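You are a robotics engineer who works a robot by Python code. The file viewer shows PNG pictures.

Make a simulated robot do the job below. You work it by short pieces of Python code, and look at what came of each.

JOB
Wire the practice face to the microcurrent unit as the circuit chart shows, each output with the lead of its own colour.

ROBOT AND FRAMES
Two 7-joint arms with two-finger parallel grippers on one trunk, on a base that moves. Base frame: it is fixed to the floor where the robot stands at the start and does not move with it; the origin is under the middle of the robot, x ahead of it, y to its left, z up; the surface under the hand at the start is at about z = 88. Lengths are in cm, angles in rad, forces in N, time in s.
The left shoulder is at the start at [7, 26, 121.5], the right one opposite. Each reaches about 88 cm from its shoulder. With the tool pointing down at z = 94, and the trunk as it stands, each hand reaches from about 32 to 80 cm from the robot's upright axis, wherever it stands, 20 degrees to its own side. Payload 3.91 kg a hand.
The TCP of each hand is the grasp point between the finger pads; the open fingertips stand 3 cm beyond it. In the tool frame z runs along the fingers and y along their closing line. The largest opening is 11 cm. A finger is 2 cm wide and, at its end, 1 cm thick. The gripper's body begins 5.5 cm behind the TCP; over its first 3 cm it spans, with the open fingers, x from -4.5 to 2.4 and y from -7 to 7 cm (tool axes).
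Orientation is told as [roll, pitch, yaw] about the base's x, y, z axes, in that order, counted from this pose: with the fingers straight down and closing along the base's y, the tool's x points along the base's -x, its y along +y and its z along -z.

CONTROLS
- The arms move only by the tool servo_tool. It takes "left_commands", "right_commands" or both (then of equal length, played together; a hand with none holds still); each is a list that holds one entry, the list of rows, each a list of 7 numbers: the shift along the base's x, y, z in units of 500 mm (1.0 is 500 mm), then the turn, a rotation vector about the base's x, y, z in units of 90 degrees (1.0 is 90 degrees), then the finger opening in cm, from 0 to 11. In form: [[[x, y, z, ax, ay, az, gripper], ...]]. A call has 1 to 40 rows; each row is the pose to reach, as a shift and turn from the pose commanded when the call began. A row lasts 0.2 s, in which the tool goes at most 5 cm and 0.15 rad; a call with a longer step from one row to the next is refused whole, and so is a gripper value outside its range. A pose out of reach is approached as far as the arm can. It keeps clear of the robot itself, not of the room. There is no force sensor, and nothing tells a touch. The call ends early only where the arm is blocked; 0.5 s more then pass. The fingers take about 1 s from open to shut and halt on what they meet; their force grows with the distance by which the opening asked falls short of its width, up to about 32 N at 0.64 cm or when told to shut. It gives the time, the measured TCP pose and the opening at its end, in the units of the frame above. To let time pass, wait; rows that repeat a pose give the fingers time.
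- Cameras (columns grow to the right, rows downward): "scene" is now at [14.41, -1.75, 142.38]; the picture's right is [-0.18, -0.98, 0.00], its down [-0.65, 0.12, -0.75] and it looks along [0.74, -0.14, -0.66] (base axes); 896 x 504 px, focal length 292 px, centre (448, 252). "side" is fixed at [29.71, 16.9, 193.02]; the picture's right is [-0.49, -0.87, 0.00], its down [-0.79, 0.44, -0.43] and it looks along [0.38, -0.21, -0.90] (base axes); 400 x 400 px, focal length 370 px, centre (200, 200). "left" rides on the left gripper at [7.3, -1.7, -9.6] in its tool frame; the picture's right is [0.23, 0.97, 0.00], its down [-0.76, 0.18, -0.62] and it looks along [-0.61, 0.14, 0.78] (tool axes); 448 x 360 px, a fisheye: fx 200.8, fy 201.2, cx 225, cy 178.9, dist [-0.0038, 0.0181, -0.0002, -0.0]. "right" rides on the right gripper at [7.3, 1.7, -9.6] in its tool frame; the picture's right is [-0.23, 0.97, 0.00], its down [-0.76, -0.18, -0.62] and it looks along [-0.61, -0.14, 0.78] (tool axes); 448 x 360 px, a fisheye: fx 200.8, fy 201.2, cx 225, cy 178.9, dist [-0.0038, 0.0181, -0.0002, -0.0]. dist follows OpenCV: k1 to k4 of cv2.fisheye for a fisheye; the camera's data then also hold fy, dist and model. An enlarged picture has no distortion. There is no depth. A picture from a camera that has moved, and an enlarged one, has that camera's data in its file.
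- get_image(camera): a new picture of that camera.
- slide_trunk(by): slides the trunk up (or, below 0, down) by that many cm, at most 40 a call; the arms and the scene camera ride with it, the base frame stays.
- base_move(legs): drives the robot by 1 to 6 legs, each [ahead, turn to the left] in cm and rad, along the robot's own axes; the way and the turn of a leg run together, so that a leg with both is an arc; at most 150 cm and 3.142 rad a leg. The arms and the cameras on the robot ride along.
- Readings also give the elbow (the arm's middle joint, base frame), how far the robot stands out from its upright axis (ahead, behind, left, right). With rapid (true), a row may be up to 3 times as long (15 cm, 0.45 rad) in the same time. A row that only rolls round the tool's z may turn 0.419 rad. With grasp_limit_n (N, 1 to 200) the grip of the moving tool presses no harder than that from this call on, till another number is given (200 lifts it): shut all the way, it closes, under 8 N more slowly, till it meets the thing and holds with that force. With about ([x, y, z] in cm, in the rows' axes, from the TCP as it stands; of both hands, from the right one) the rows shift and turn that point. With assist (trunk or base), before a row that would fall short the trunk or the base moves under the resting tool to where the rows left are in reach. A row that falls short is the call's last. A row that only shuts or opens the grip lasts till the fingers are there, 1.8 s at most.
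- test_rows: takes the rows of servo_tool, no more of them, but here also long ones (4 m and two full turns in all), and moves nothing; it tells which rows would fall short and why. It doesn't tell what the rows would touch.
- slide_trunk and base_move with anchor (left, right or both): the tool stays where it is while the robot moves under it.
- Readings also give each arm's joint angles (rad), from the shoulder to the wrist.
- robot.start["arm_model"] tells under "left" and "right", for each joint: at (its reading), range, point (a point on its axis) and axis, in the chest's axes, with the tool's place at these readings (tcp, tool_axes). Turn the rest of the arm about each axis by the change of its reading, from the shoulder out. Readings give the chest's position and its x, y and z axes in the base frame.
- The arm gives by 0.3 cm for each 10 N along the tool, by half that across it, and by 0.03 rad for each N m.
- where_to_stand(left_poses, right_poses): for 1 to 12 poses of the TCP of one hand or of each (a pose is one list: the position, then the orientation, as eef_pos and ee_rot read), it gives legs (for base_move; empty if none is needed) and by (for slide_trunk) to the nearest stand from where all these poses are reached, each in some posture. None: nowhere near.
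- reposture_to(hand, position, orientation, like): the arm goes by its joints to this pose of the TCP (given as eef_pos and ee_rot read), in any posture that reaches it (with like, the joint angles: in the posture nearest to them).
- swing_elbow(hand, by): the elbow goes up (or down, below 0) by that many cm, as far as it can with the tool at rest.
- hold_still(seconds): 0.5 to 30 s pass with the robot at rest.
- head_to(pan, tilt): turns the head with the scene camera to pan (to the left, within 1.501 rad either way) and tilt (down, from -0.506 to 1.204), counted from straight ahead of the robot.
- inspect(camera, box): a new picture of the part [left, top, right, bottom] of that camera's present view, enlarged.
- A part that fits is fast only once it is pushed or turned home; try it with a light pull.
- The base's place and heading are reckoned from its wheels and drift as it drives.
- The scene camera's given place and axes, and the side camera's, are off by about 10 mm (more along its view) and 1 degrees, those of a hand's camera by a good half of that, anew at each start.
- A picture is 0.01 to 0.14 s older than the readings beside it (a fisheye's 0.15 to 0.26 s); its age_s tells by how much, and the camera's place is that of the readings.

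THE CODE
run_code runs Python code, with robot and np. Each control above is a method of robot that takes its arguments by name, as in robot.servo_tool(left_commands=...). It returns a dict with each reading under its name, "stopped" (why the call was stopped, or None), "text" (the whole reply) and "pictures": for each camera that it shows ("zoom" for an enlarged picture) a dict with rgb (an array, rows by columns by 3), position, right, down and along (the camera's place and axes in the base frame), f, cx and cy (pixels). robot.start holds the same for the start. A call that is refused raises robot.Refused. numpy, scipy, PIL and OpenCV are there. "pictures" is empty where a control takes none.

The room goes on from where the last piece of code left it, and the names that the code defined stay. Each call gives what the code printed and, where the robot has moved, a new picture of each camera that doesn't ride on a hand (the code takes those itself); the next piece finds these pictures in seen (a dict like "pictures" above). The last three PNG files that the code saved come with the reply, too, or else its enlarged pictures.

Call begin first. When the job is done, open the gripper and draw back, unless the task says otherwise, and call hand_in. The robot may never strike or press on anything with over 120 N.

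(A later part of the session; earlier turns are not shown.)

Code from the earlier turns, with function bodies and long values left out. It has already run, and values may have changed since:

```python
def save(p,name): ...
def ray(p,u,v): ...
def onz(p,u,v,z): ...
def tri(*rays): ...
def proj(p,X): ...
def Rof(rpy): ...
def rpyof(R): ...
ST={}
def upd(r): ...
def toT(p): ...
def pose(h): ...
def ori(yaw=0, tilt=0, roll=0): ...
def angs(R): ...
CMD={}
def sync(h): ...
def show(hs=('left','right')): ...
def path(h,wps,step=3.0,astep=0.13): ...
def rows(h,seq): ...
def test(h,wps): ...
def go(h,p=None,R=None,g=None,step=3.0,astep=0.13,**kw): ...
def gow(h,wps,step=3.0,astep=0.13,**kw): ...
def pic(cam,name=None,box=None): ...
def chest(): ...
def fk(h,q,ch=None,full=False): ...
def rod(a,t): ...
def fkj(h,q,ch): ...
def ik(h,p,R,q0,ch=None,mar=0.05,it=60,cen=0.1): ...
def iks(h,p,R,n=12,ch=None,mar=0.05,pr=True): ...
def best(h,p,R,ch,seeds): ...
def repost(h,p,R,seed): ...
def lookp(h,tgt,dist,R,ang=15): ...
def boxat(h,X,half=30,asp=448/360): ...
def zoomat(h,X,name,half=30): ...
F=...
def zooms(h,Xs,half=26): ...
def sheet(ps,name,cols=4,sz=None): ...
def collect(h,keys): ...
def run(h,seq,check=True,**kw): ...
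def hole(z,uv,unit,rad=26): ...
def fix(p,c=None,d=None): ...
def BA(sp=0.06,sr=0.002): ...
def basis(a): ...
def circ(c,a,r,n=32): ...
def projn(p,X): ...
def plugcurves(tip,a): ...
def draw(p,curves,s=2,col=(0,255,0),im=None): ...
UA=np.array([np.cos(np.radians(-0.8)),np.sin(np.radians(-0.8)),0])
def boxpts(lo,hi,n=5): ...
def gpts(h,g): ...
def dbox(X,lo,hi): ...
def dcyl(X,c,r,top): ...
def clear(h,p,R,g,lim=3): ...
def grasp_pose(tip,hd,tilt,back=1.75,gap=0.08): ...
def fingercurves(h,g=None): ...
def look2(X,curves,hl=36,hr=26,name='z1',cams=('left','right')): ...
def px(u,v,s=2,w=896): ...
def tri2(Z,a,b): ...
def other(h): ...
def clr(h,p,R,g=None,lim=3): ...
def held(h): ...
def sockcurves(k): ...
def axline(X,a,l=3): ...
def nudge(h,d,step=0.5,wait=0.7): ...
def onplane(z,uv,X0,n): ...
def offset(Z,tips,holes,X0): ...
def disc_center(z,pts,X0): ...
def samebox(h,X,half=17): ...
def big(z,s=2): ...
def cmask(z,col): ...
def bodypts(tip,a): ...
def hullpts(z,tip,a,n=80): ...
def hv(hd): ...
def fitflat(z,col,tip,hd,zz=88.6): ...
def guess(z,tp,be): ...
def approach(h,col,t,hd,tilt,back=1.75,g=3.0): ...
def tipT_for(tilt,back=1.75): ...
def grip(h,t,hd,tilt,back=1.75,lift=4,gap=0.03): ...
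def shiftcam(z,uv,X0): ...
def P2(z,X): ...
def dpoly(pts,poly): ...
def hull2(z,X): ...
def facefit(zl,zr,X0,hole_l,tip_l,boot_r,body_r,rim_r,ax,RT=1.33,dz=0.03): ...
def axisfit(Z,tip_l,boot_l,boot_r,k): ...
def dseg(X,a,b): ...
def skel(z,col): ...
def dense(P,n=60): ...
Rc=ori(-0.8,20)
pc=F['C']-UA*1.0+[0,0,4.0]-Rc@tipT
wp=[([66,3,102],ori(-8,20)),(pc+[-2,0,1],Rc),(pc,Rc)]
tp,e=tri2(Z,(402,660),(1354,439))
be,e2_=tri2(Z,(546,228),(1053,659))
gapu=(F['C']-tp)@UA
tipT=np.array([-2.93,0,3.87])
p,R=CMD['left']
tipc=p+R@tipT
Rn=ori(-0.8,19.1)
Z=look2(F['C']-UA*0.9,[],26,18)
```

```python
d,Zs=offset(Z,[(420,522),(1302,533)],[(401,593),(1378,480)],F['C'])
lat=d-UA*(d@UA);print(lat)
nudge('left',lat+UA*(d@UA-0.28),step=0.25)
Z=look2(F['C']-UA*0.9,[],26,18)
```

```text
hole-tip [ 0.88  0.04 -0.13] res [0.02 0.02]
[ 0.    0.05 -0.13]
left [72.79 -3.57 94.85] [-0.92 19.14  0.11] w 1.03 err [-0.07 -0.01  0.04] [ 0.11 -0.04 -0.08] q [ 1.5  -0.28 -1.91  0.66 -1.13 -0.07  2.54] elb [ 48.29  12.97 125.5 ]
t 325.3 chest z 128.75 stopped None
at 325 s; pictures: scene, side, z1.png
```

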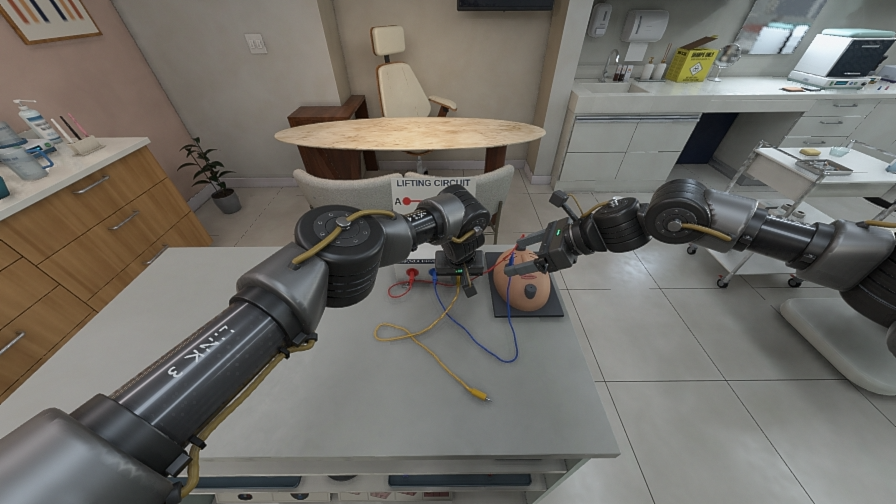

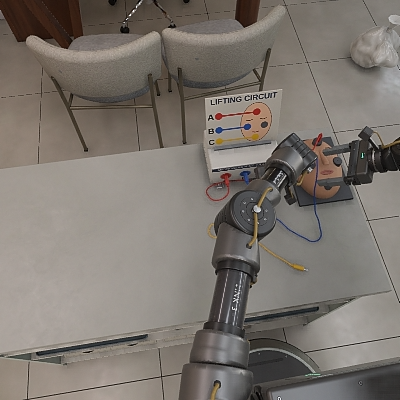

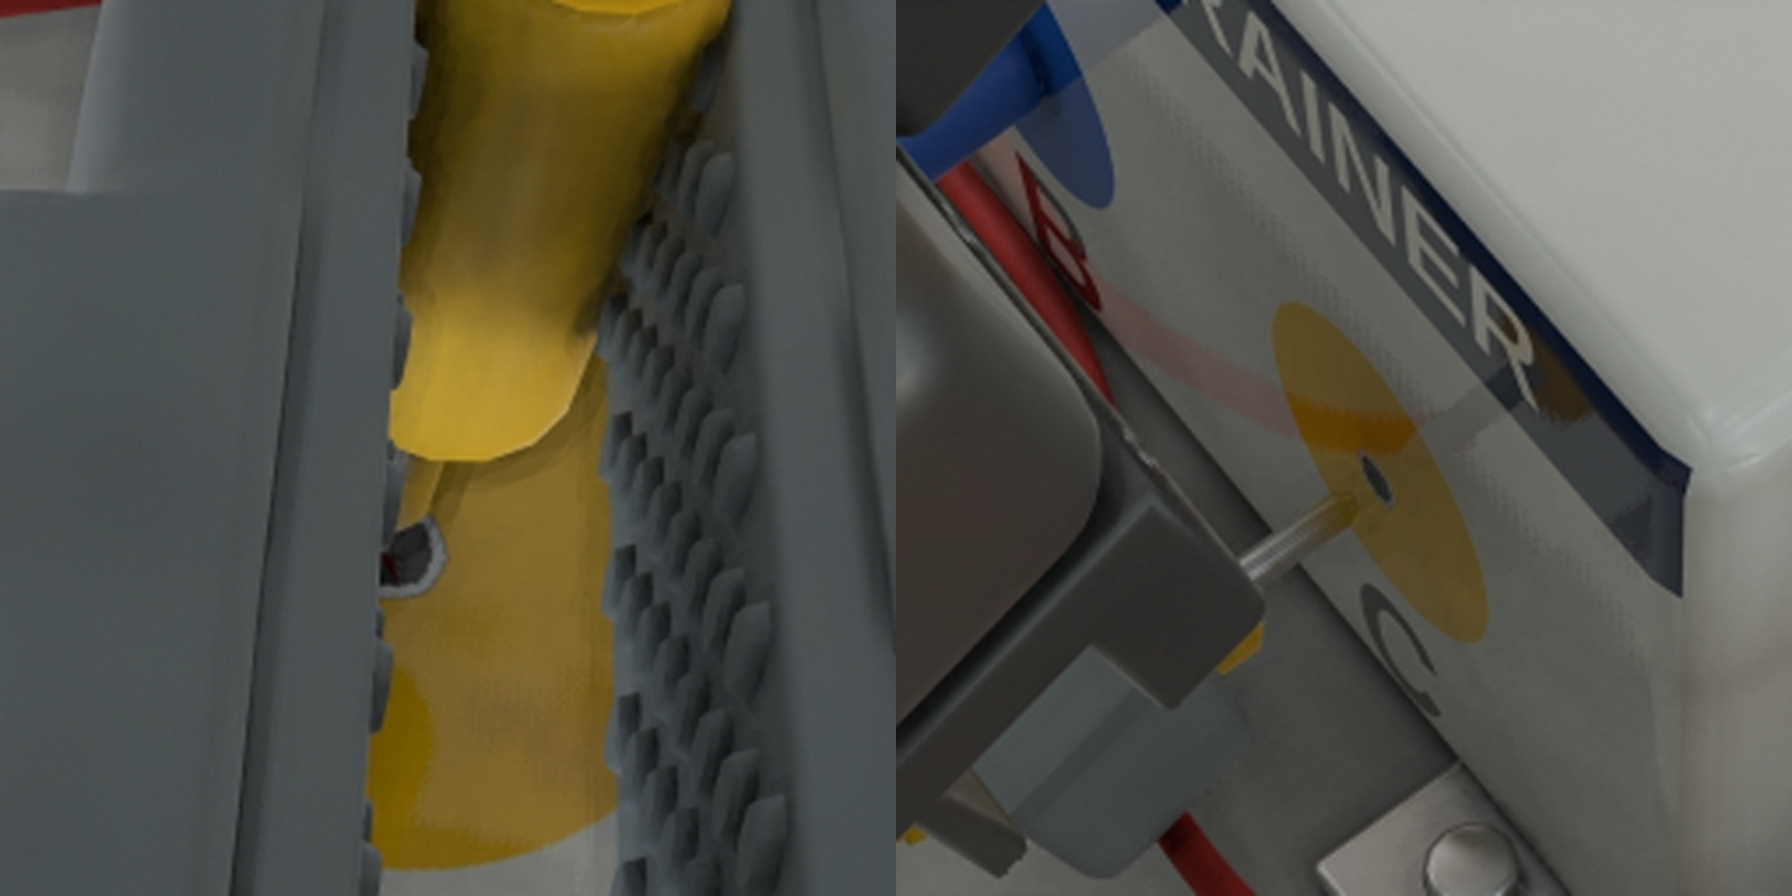

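```python
d,Zs=offset(Z,[(388,523),(1355,501)],[(391,553),(1378,480)],F['C'])
lat=d-UA*(d@UA);print(lat)
nudge('left',lat*0.8,wait=0.5)
nudge('left',UA*0.9,step=0.15)
Z=look2(F['C']-UA*0.9,[],26,18)
```

```text
hole-tip [ 0.3   0.06 -0.03] res [0. 0.]
[ 0.    0.06 -0.03]
left [72.88 -3.57 94.81] [-0.92 19.14  0.11] w 1.03 err [ 0.03 -0.07  0.02] [ 0.11 -0.04 -0.08] q [ 1.5  -0.28 -1.91  0.66 -1.13 -0.07  2.54] elb [ 48.21  12.88 125.44]
t 326.2 chest z 128.75 stopped None
left [73.54 -3.62 94.87] [-1.09 18.91  0.06] w 1.03 err [-0.21 -0.11  0.08] [ 0.06  0.19 -0.27] q [ 1.49 -0.31 -1.93  0.56 -1.12 -0.02  2.48] elb [ 47.88  11.77 124.92]
t 328.4 chest z 128.81 stopped None
at 328 s; pictures: scene, side, z1.png
```

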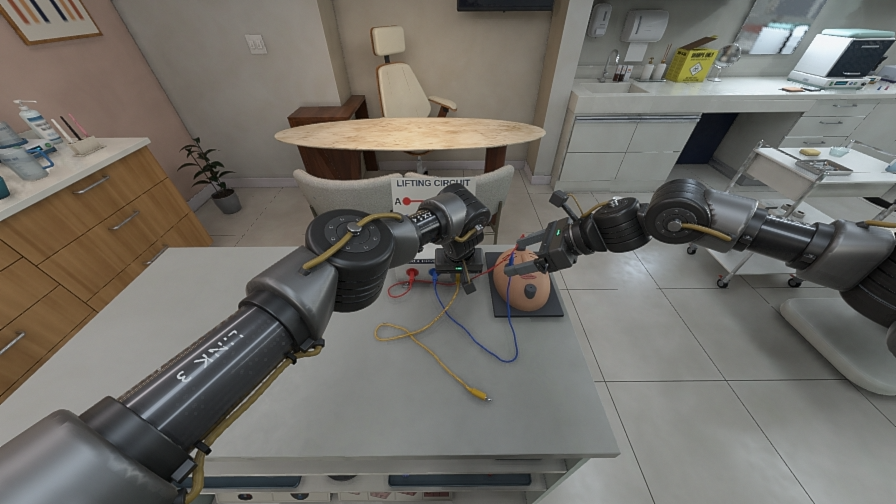

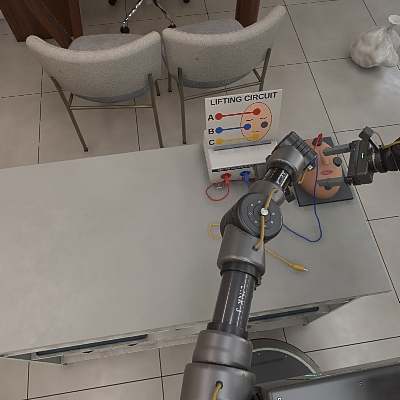

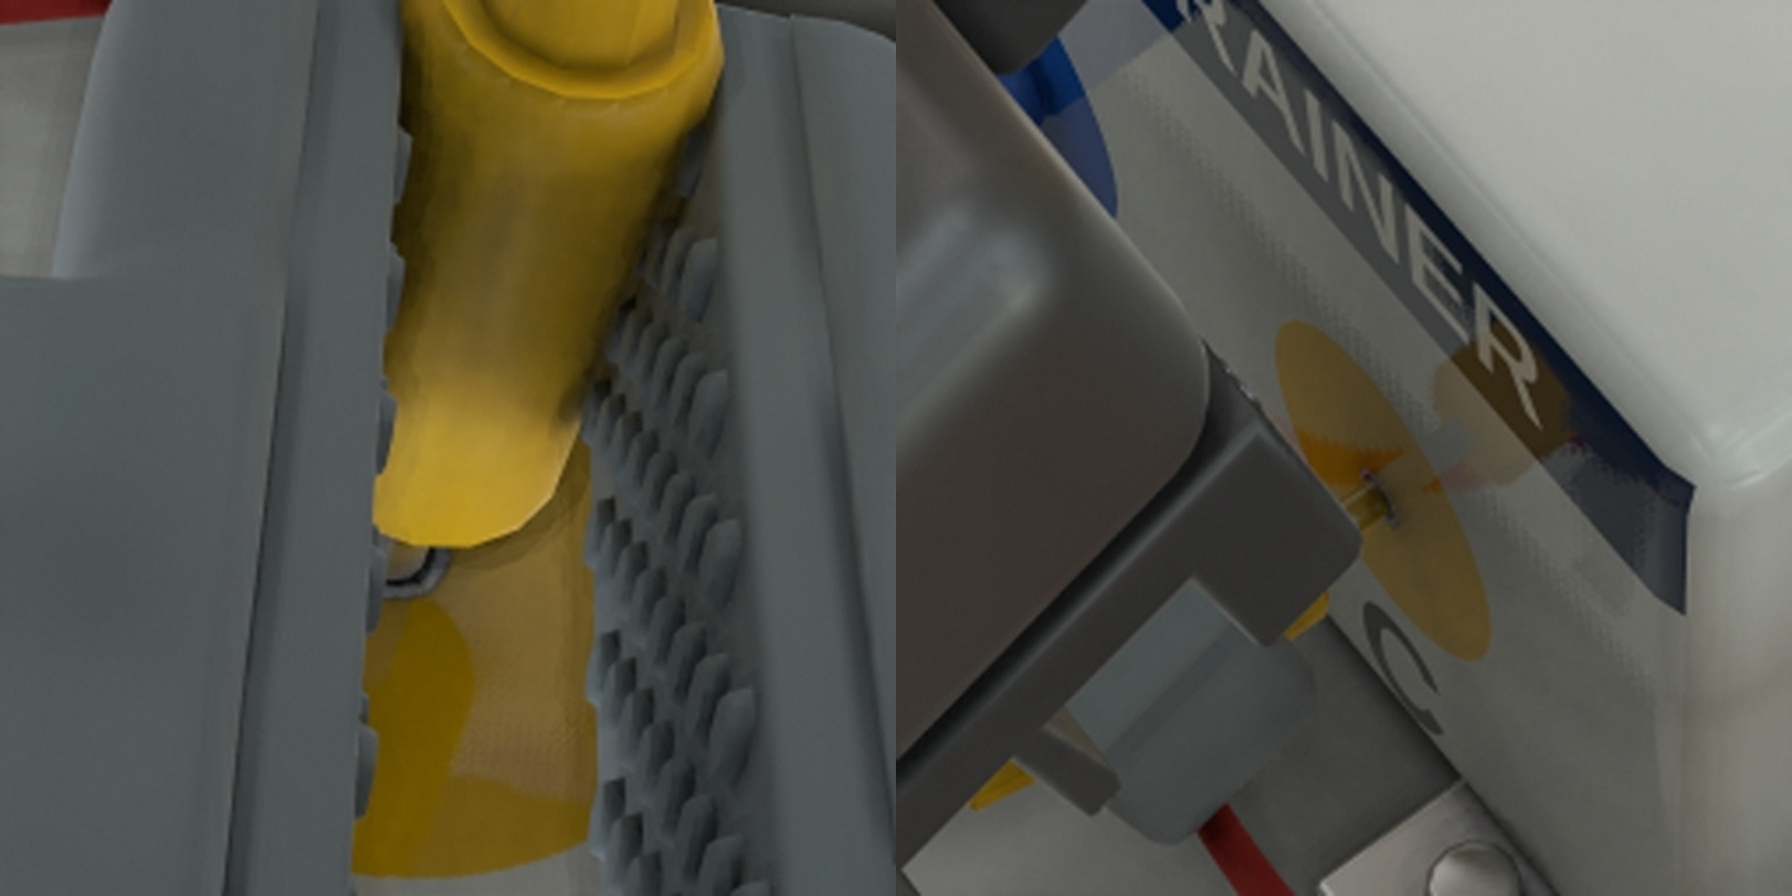

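```python
bxl=samebox('left',F['C']-UA*0.6,26)
nudge('left',UA*1.0,step=0.15)
nudge('left',UA*0.2,step=0.1)
za=pic('left',None,bxl)
nudge('left',UA*0.15,step=0.1)
zb=pic('left',None,bxl);sheet([big(za),big(zb)],'z1')
```

```text
left [74.33 -3.51 94.83] [-1.09 18.74  0.11] w 1.03 err [-0.42  0.02  0.04] [ 0.11  0.36 -0.25] q [ 1.47 -0.38 -2.    0.38 -1.11  0.08  2.42] elb [ 46.66   9.54 124.23]
t 330.9 chest z 128.91 stopped None
left [74.35 -3.55 94.77] [-1.09 18.74  0.11] w 1.03 err [-0.6  -0.01 -0.02] [ 0.11  0.36 -0.25] q [ 1.47 -0.4  -2.03  0.33 -1.1   0.12  2.4 ] elb [ 46.28   8.76 123.9 ]
t 332.1 chest z 128.91 stopped None
left [74.55 -3.68 94.82] [-0.92 18.39  0.17] w 1.03 err [-0.55 -0.14  0.03] [ 0.17  0.71 -0.06] q [ 1.48 -0.41 -2.2   0.38 -1.04  0.25  2.53] elb [ 45.92   8.94 124.13]
t 333.7 chest z 129.27 stopped None
at 334 s; pictures: scene, side, z1.png
```

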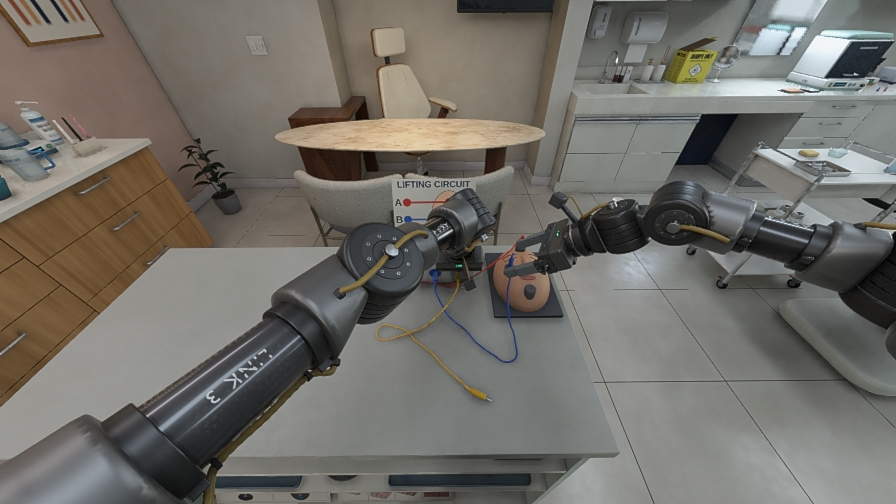

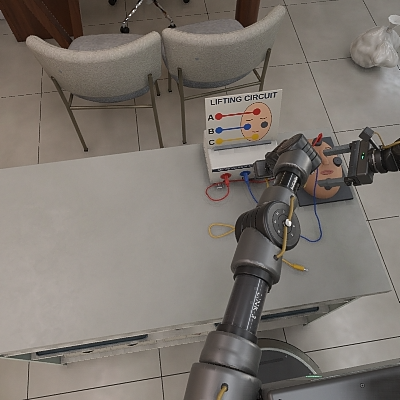

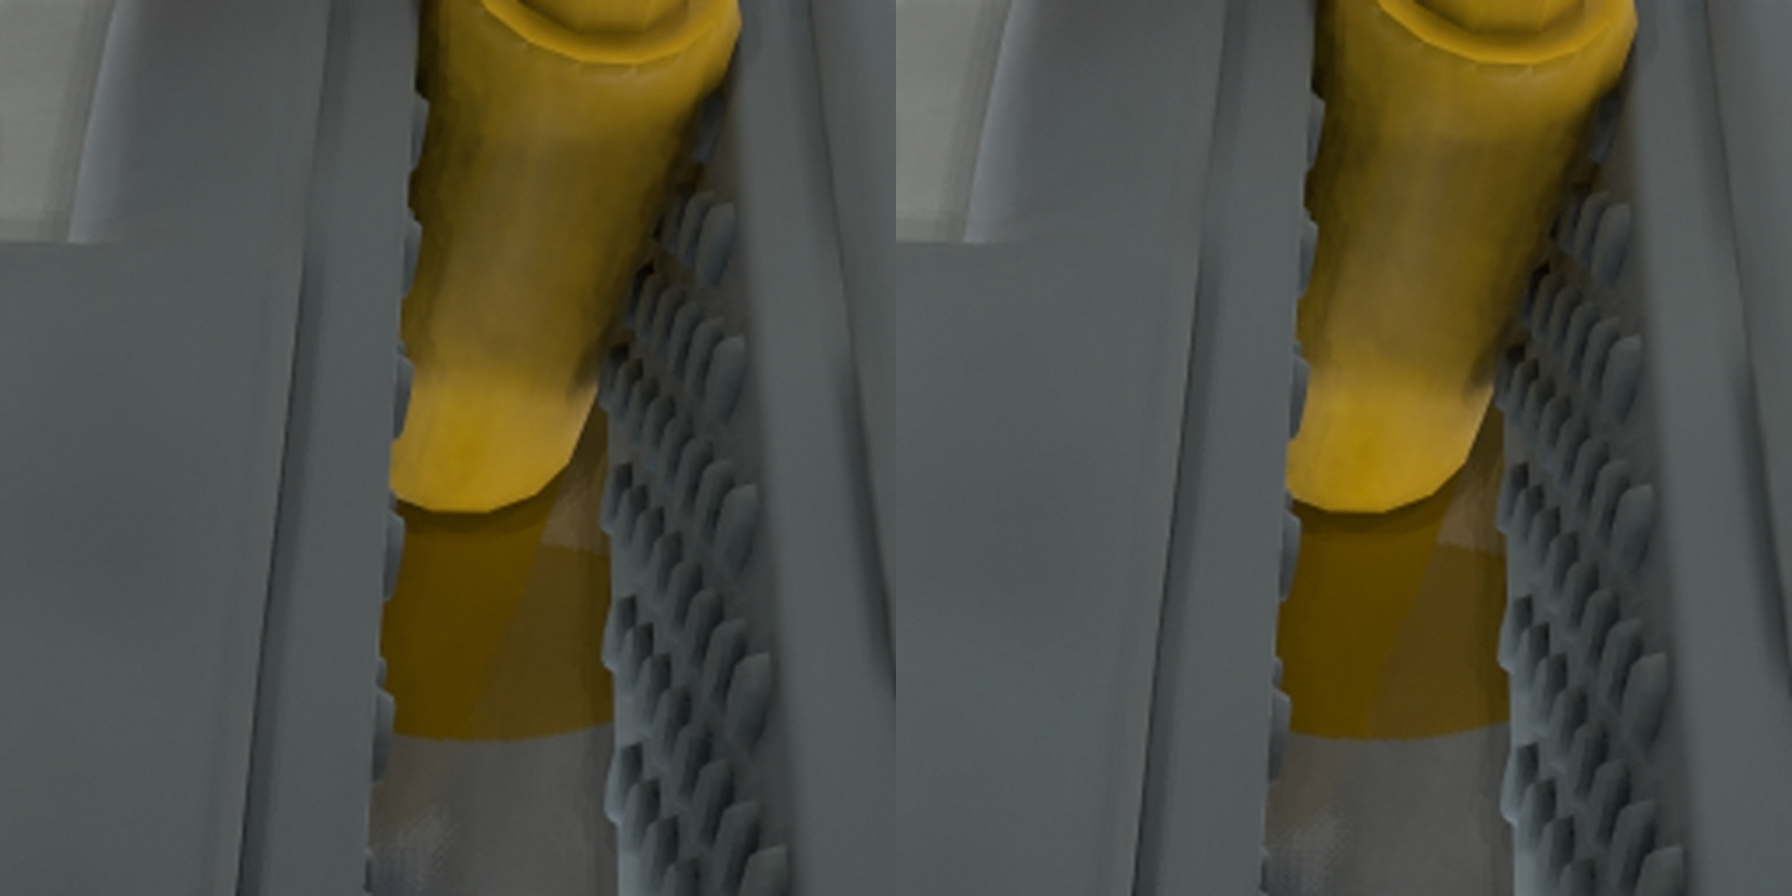

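```python
nudge('left',-UA*0.45,step=0.15,wait=0.5)
go('left',g=2.4)
p,R=CMD['left'];go('left',p+[-0.7,0,2.0],step=0.7);go('left',p+[-5,1,8],step=1.5);go('left',[58,16,110],ori(-40,25));upd(robot.hold_still(seconds=0.8))
z=zooms('right',[F['C']-UA*1.5],18)[0];s=pic('scene',None,[360,220,580,420]);sheet([big(z),s['rgb']],'z1');show()
```

```text
left [74.53 -3.67 94.8 ] [-1.03 18.96  0.06] w 1.03 err [-0.13 -0.14  0.01] [ 0.06  0.13 -0.21] q [ 1.5  -0.38 -2.13  0.45 -1.04  0.18  2.54] elb [ 46.68   9.84 125.16]
t 335.1 chest z 129.29 stopped None
left [ 57.67  16.18 110.04] [-39.65  24.87  -0.11] w 2.43 err [-0.33  0.18  0.04] [0.01 0.17 0.3 ] q [ 1.8   0.64 -1.7   2.1  -1.18 -0.14  2.34] elb [ 44.44  46.29 136.12]
right [ 66.85 -17.33 108.07] [-115.85  -50.25    0.17] w 8.97 err [-0.08 -0.24  0.21] [ 0.18 -0.21  0.02] q [ 1.5   0.83 -1.6   1.75 -0.64  0.11 -1.75] elb [ 40.87 -51.64 127.22]
t 342.4 chest z 129.07 stopped None
at 342 s; pictures: scene, side, z1.png
```

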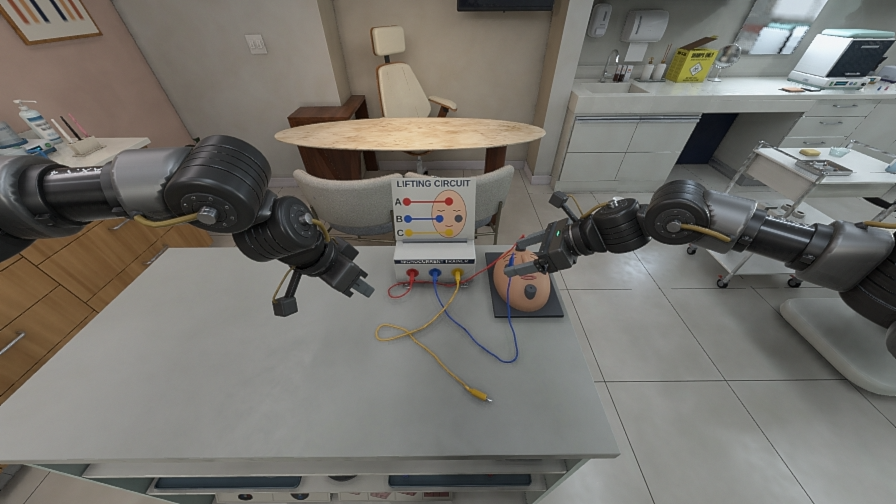

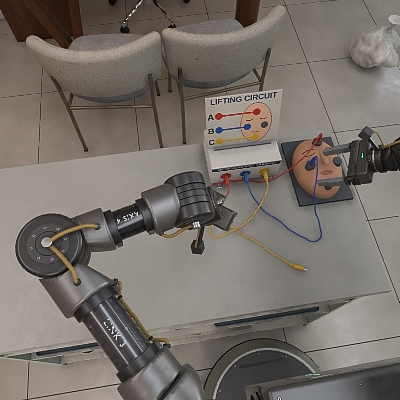

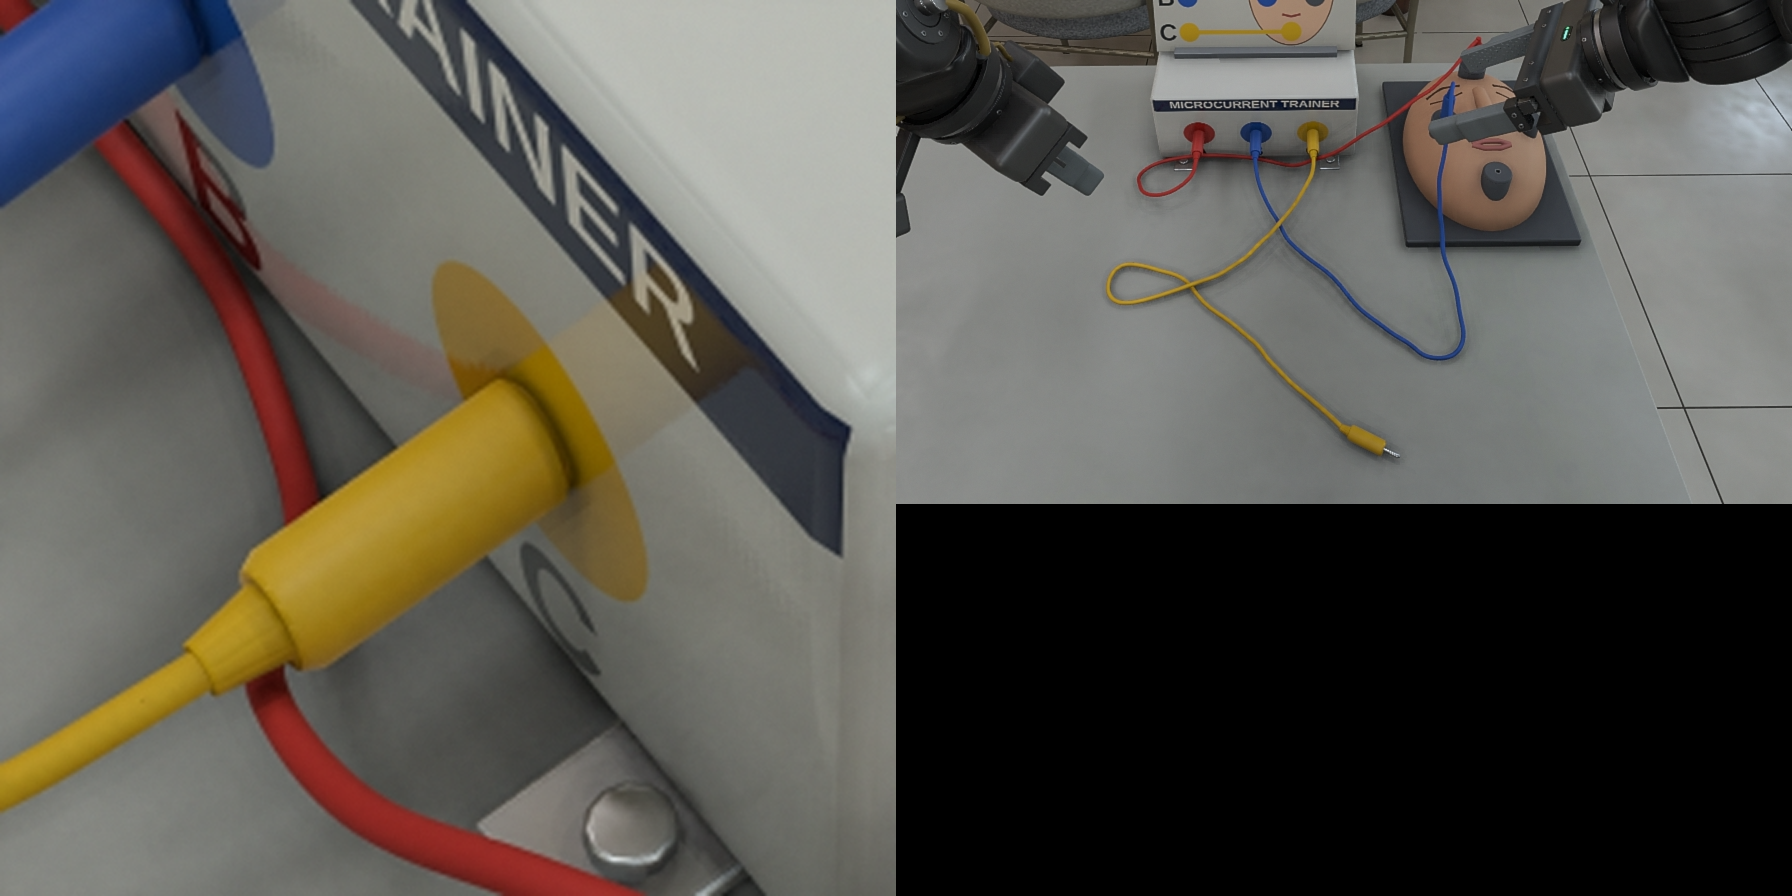

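```python
go('left',[54,30,113],ori(-55,25))
s0=pic('scene');t,hd=guess(s0,(493,402),(467,388));print(t,hd)
pg,Rg=grasp_pose(t+[-0.3,-0.6,0],hd,20);print(pg,clr('right',pg,Rg,3,4))
wp=[([62,-18,113],ori(-116,-40),4),([52,-12,110],ori(-118,0),4),(pg+[0,0,12],Rg,4),(pg+[0,0,6],Rg,4)]
test('right',wp+[(pg,Rg)])
gow('right',wp);upd(robot.hold_still(seconds=0.7));show(['right'])
z=zooms('right',[t-hv(hd)*2.5],50)[0];save(z,'z1.png')
```

```text
len 5.78
[44.54 -8.97 88.6 ] -118.60416563224278
[46.24 -5.9  91.17] {'fing-table': 0.01}
every row is in reach
right [46.3  -5.94 96.96] [-118.66   19.88    0.06] w 4.02 err [ 0.07 -0.04 -0.21] [ 0.08 -0.1  -0.04] q [ 1.79 -0.14 -2.14  1.77 -1.2   0.35 -0.82] elb [ 49.27 -17.98 135.56]
t 348.1 chest z 128.98 stopped None
at 348 s; pictures: scene, side, z1.png
```

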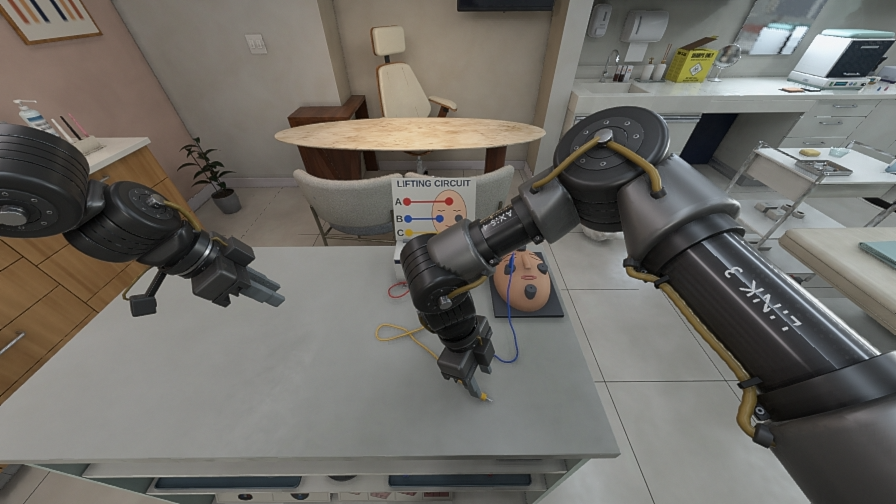

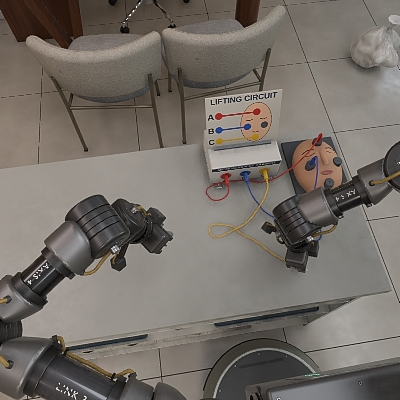

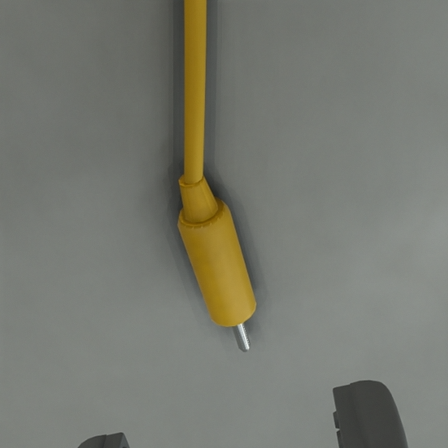

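```python
t0,h0=fitflat(z,'yellow',*guess(z,(246,350),(192,180)))
t,hd,im0=approach('right','yellow',t0,h0,20,back=1.7)
assert np.linalg.norm(t-t0)<0.3
im1=grip('right',t,hd,20,back=1.7,lift=5)
sheet([im0,im1],'z1')
assert 0.9<ST['right_gripper_width']<1.3
tT=np.array([-3.25,0.04,3.82])
R=ori(-130,-70);p=F['chin']+[0,0,2.5]-R@tT;print(p)
wp=[([49,-10,103],ori(-120,0)),([58,-20,106],ori(-126,-45)),(p+[-2,-1,1.5],R),(p,R)]
for pp,RR,g in path('right',wp)[::2]: print(clr('right',pp,RR,1.1),end='')
gow('right',wp,step=1.6,astep=0.1);show(['right'])
Rl=ori(-44,52);pl=lookp('left',F['chin']+[0,0,1.5],28,Rl,14);print(pl,clr('left',pl,Rl,8,6))
test('left',[([56,6,111],Rl,8),(pl,Rl,8)])
```

```text
len 5.07
tip [44.58 -9.13 88.6 ] hd -118.1 med res 0.29
right [46.59 -5.49 91.97] [-118.03   20.      0.  ] w 3.05 err [ 0.06  0.   -0.  ] [ 0.   -0.    0.08] q [ 1.68 -0.19 -2.23  1.66 -1.15  0.29 -0.87] elb [ 49.67 -16.26 131.96]
t 350.1 chest z 129.45 stopped None
tip [44.63 -9.16 88.6 ] hd -117.8 med res 0.42
right [46.68 -5.46 91.19] [-118.03   20.      0.  ] w 3.0 err [0.14 0.04 0.07] [ 0.   -0.   -0.08] q [ 1.67 -0.17 -2.19  1.65 -1.2   0.27 -0.88] elb [ 49.94 -16.77 130.18]
t 351.6 chest z 128.36 stopped None
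right [46.61 -5.69 91.12] [-118.03   20.      0.  ] w 1.02 err [ 0.07 -0.19 -0.  ] [ 0.   -0.   -0.08] q [ 1.67 -0.17 -2.19  1.66 -1.2   0.27 -0.88] elb [ 49.76 -16.75 130.05]
t 352.7 chest z 128.36 stopped None
right [46.5  -5.53 96.21] [-118.14   20.05    0.  ] w 1.02 err [-0.05 -0.03  0.09] [-0.05  0.03 -0.19] q [ 1.76 -0.14 -2.11  1.74 -1.24  0.34 -0.85] elb [ 49.19 -17.86 134.14]
t 354.7 chest z 128.36 stopped None
[ 66.68 -23.2  102.24]
{}{}{}{}{}{}{}{}right [ 66.75 -23.09 102.14] [-129.89  -69.79    0.23] w 1.02 err [ 0.08  0.11 -0.1 ] [-0.21  0.08 -0.1 ] q [ 1.35  1.   -1.88  1.81  0.1   0.01 -1.82] elb [ 35.   -55.89 122.36]
t 359.8 chest z 128.17 stopped None
[ 59.76 -10.72 108.11] {'fing-other': 5.56}
every row is in reach
at 360 s; pictures: scene, side, z1.png
```

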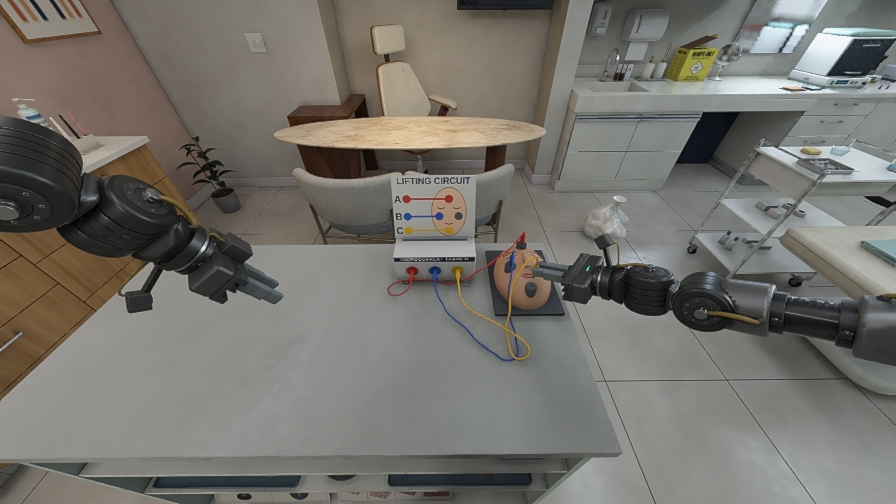

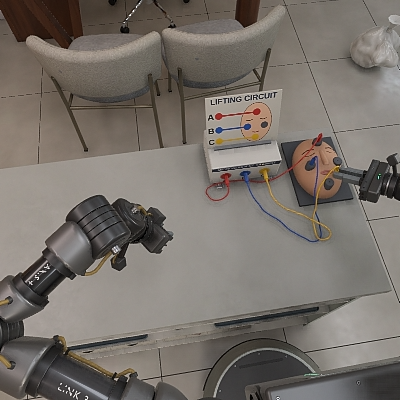

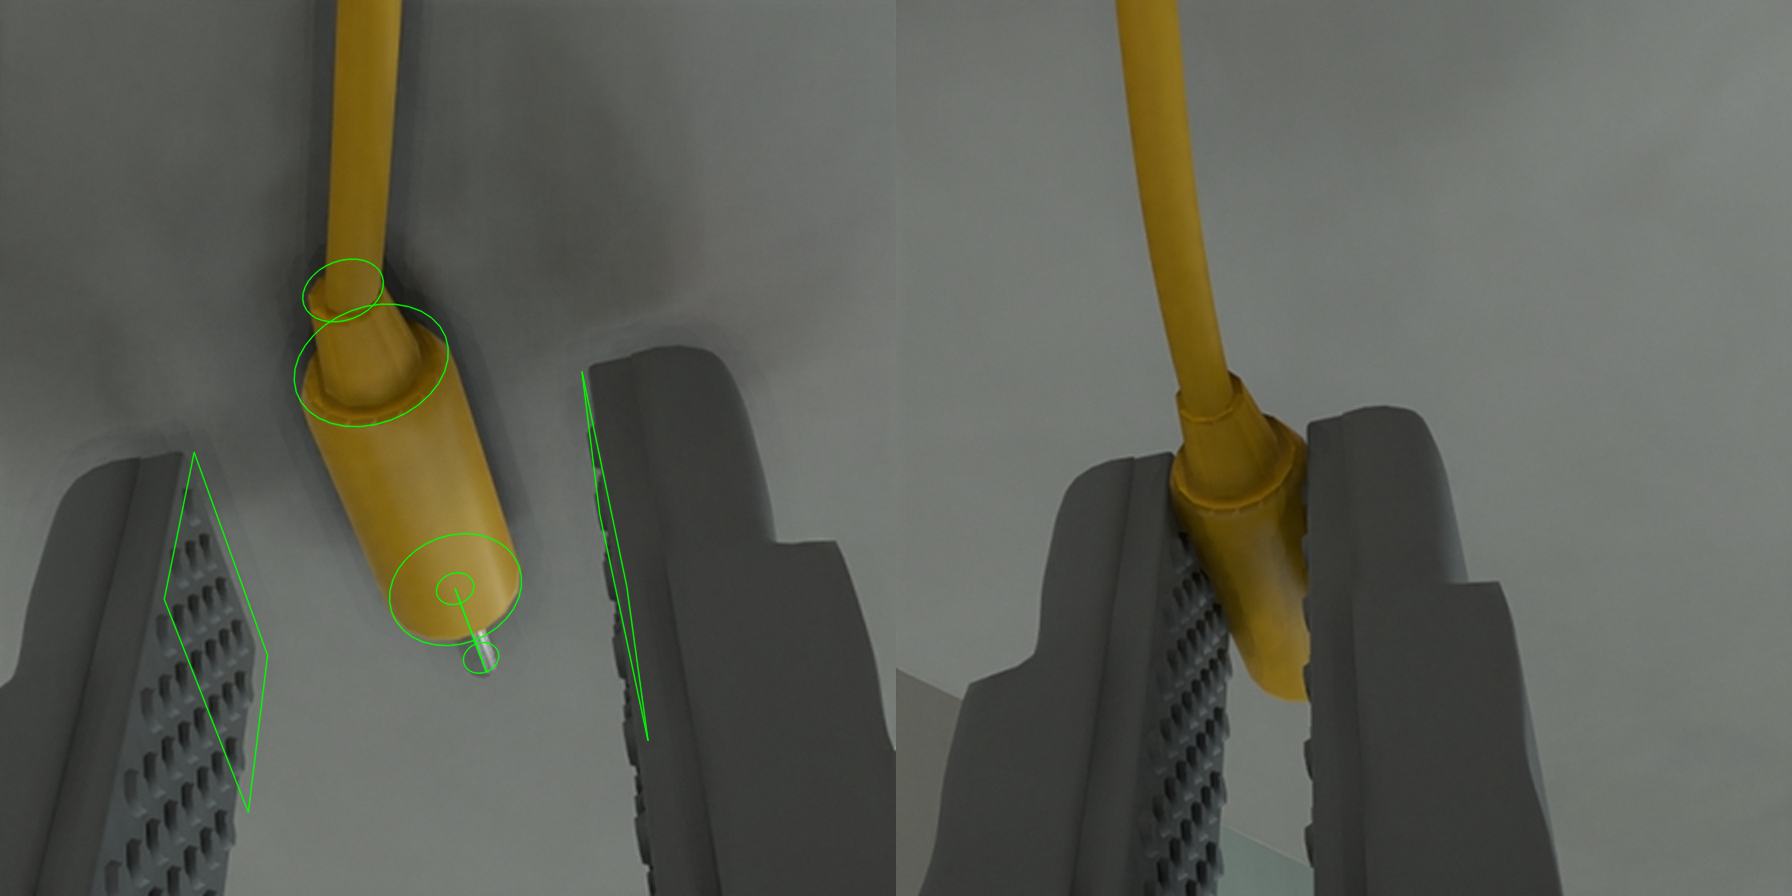

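```python
Rl=ori(-46,55);pl=lookp('left',F['chin']+[0,0,1.5],31,Rl,15);print(pl,clr('left',pl,Rl,7,6))
gow('left',[([54,8,112],Rl,7),(pl,Rl,7)],step=2.5);upd(robot.hold_still(seconds=0.8));show()
Z=look2(F['chin']+[0,0,3.3],[],36,48)
```

```text
[ 57.66  -7.86 107.95] {}
left [ 57.74  -7.81 107.9 ] [-46.12  55.23   0.06] w 7.02 err [ 0.08  0.06 -0.05] [-0.15 -0.19 -0.08] q [ 1.54  0.23 -1.67  2.01 -0.76 -0.81  2.2 ] elb [ 50.01  31.86 126.93]
right [ 66.76 -23.11 102.13] [-129.89  -69.79    0.23] w 1.02 err [ 0.08  0.09 -0.11] [-0.21  0.08 -0.1 ] q [ 1.35  1.   -1.88  1.81  0.1   0.01 -1.82] elb [ 35.06 -56.31 122.53]
t 364.4 chest z 128.28 stopped None
at 364 s; pictures: scene, side, z1.png
```

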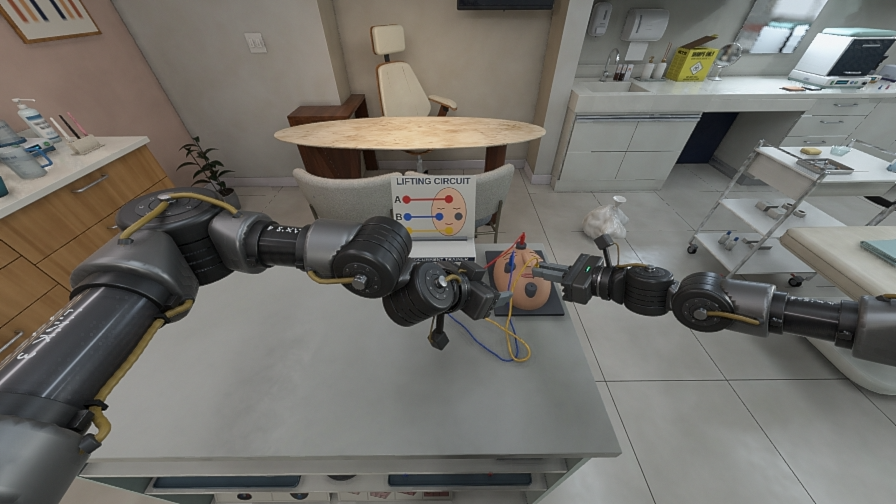

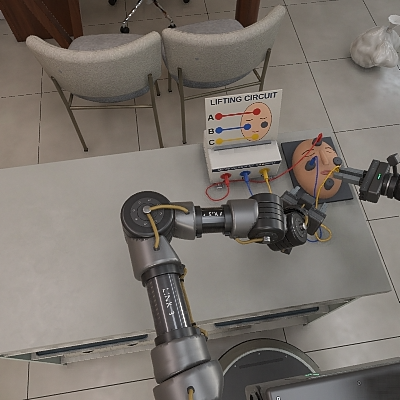

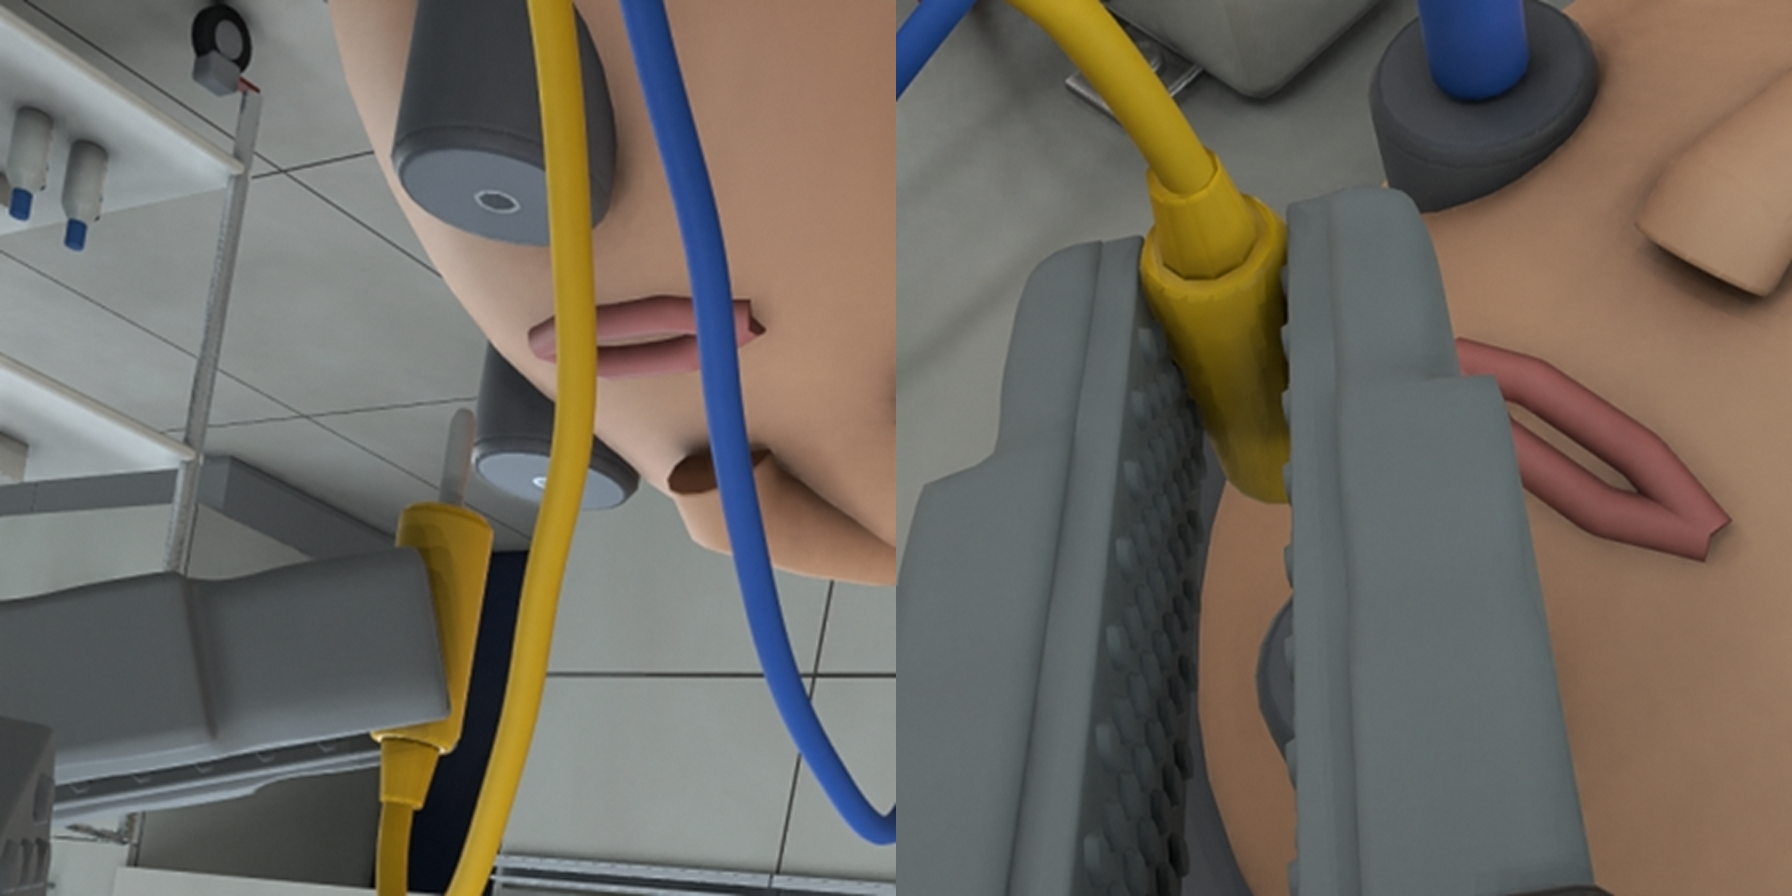

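```python
tp0,a0=axisfit(Z,(464,409),(401,800),(1184,175),'chin')
X0=F['chin'];ho=onz(Z[0],*px(497,202),X0[2]);print(ho,X0)
yv=pose('right')[1][:,1];dd=tp0-ho;dd=dd-yv*(dd@yv);print(dd)
nudge('right',[-dd[0],-dd[1],-(dd[2]-0.55)],step=0.5)
bxl=samebox('left',X0+[0,0,1.0]);bxr=samebox('right',X0+[0,0,1.5],30)
Za=[fix(pic('left',None,bxl)),fix(pic('right',None,bxr))];sheet([big(z) for z in Za],'z1')
```

```text
axis [-0.01, -0.014, -1.0] len 5.131163905681435 tip [ 68.27 -21.26  97.89] tool [-3.15 -0.04  3.7 ] res [0.02 0.02]
[ 67.98 -21.03  95.38] [ 68.3  -21.33  95.38]
[0.   0.01 2.51]
right [ 66.65 -23.19 100.29] [-129.89  -69.67    0.23] w 1.02 err [-0.02  0.02  0.02] [-0.3   0.15 -0.1 ] q [ 1.3   0.99 -1.89  1.77  0.13  0.03 -1.84] elb [ 35.13 -56.08 121.3 ]
t 366.4 chest z 128.28 stopped None
at 366 s; pictures: scene, side, z1.png
```

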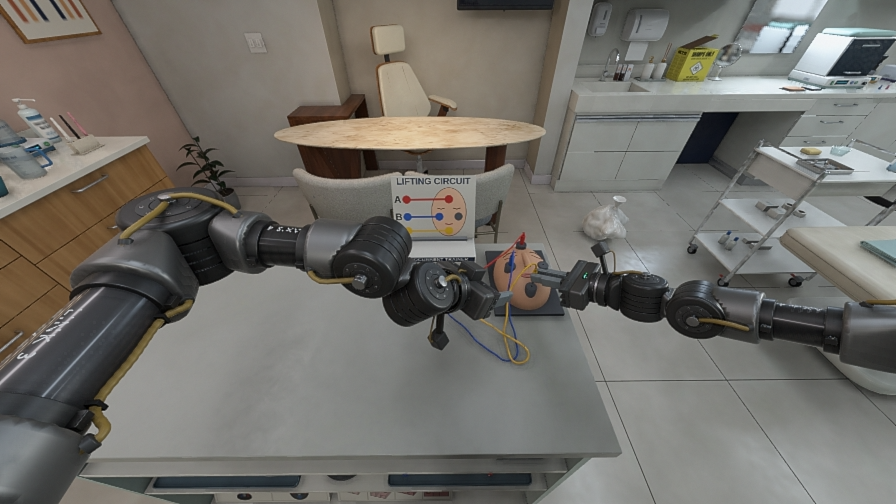

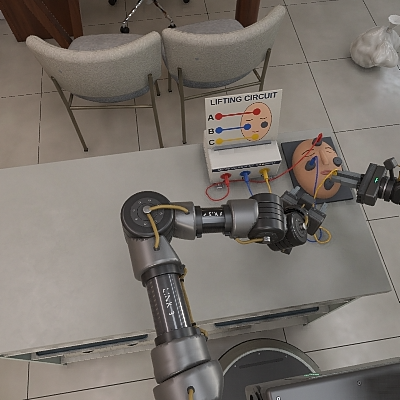

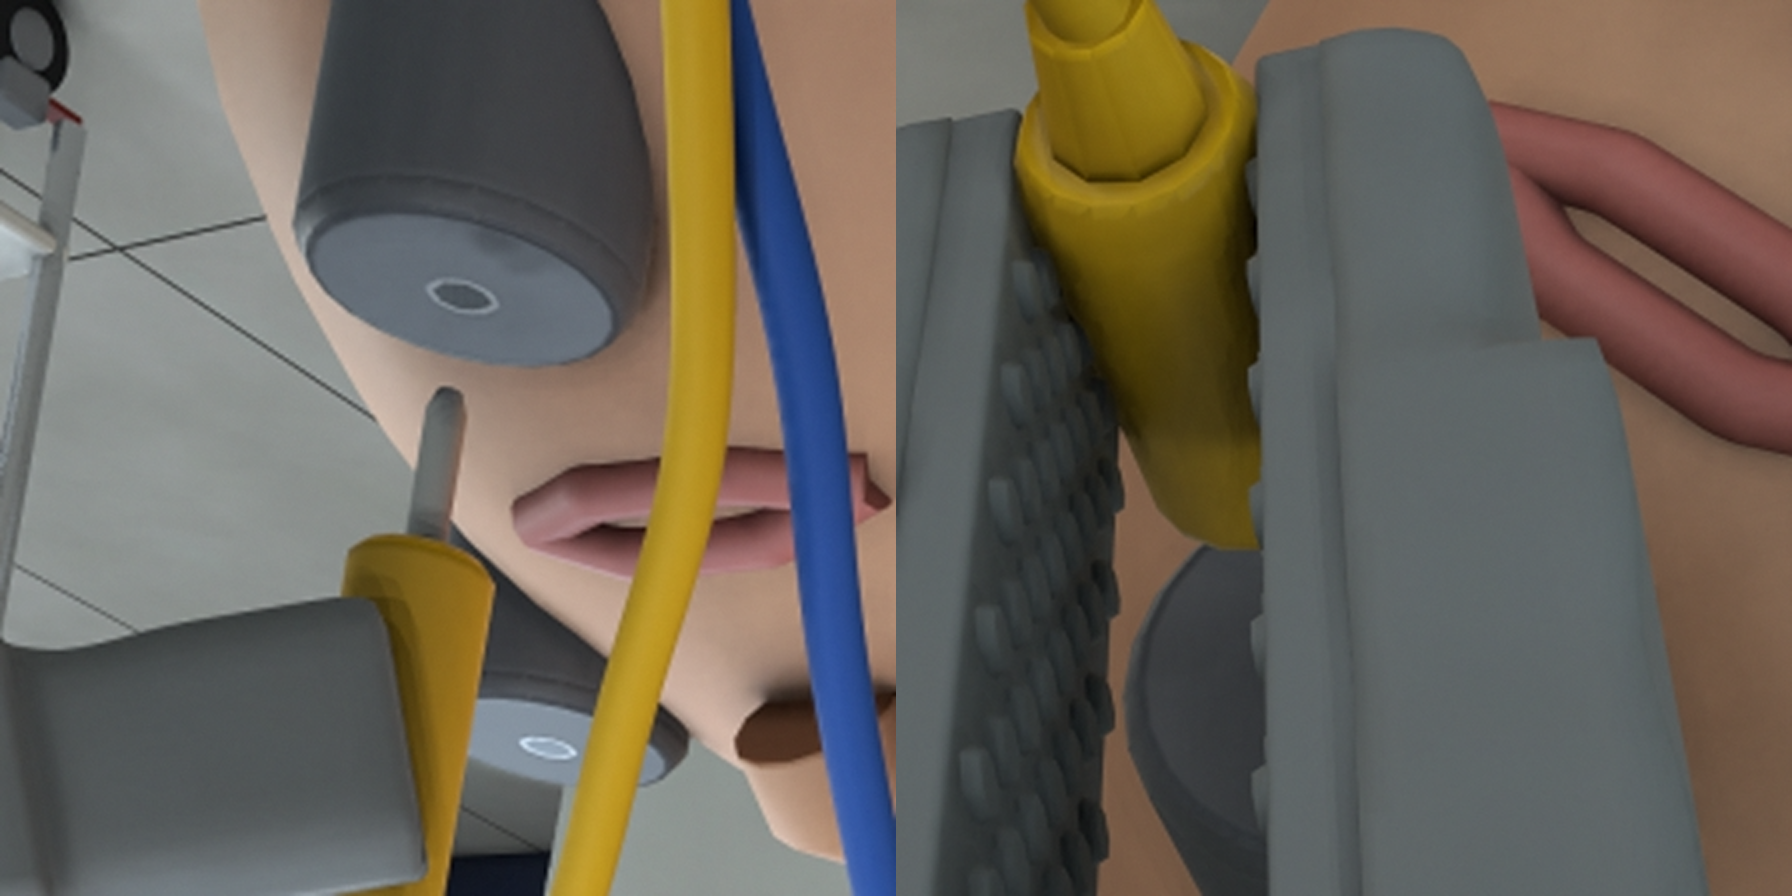

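```python
d=facefit(Za[0],Za[1],X0,(462,296),(448,389),(1086,4),[(1017,160),(1120,425),(1163,515),(1205,543),(1258,550),(1252,90),(1205,48)],[(1205,548),(1168,592),(1146,655),(1146,705),(1168,762),(1210,810),(1260,838)],a0,RT=1.28,dz=0.03)
nudge('right',[-d[0],-d[1],-(d[2]-0.2)],step=0.25)
Za=[fix(pic('left',None,bxl)),fix(pic('right',None,bxr))];sheet([big(z) for z in Za],'z2')
```

```text
tip-hole [-0.054, 0.065, 0.777] sd [0.01 0.01 0.01] cam shift [0.05 0.   0.16] res [-0.69 -0.56 -0.2  -0.16 -0.73  0.99  0.57  0.03  0.63 -0.03  0.52  0.22  0.69  0.22 -0.12 -0.86 -0.37  0.24  0.15  0.01  0.54]
right [ 66.63 -23.22  99.9 ] [-129.89  -69.79    0.23] w 1.02 err [-0.1   0.06  0.21] [-0.21  0.08 -0.1 ] q [ 1.29  0.98 -1.89  1.76  0.14  0.03 -1.85] elb [ 35.4  -55.88 120.92]
t 368.0 chest z 128.28 stopped None
at 368 s; pictures: scene, side, z1.png, z2.png
```

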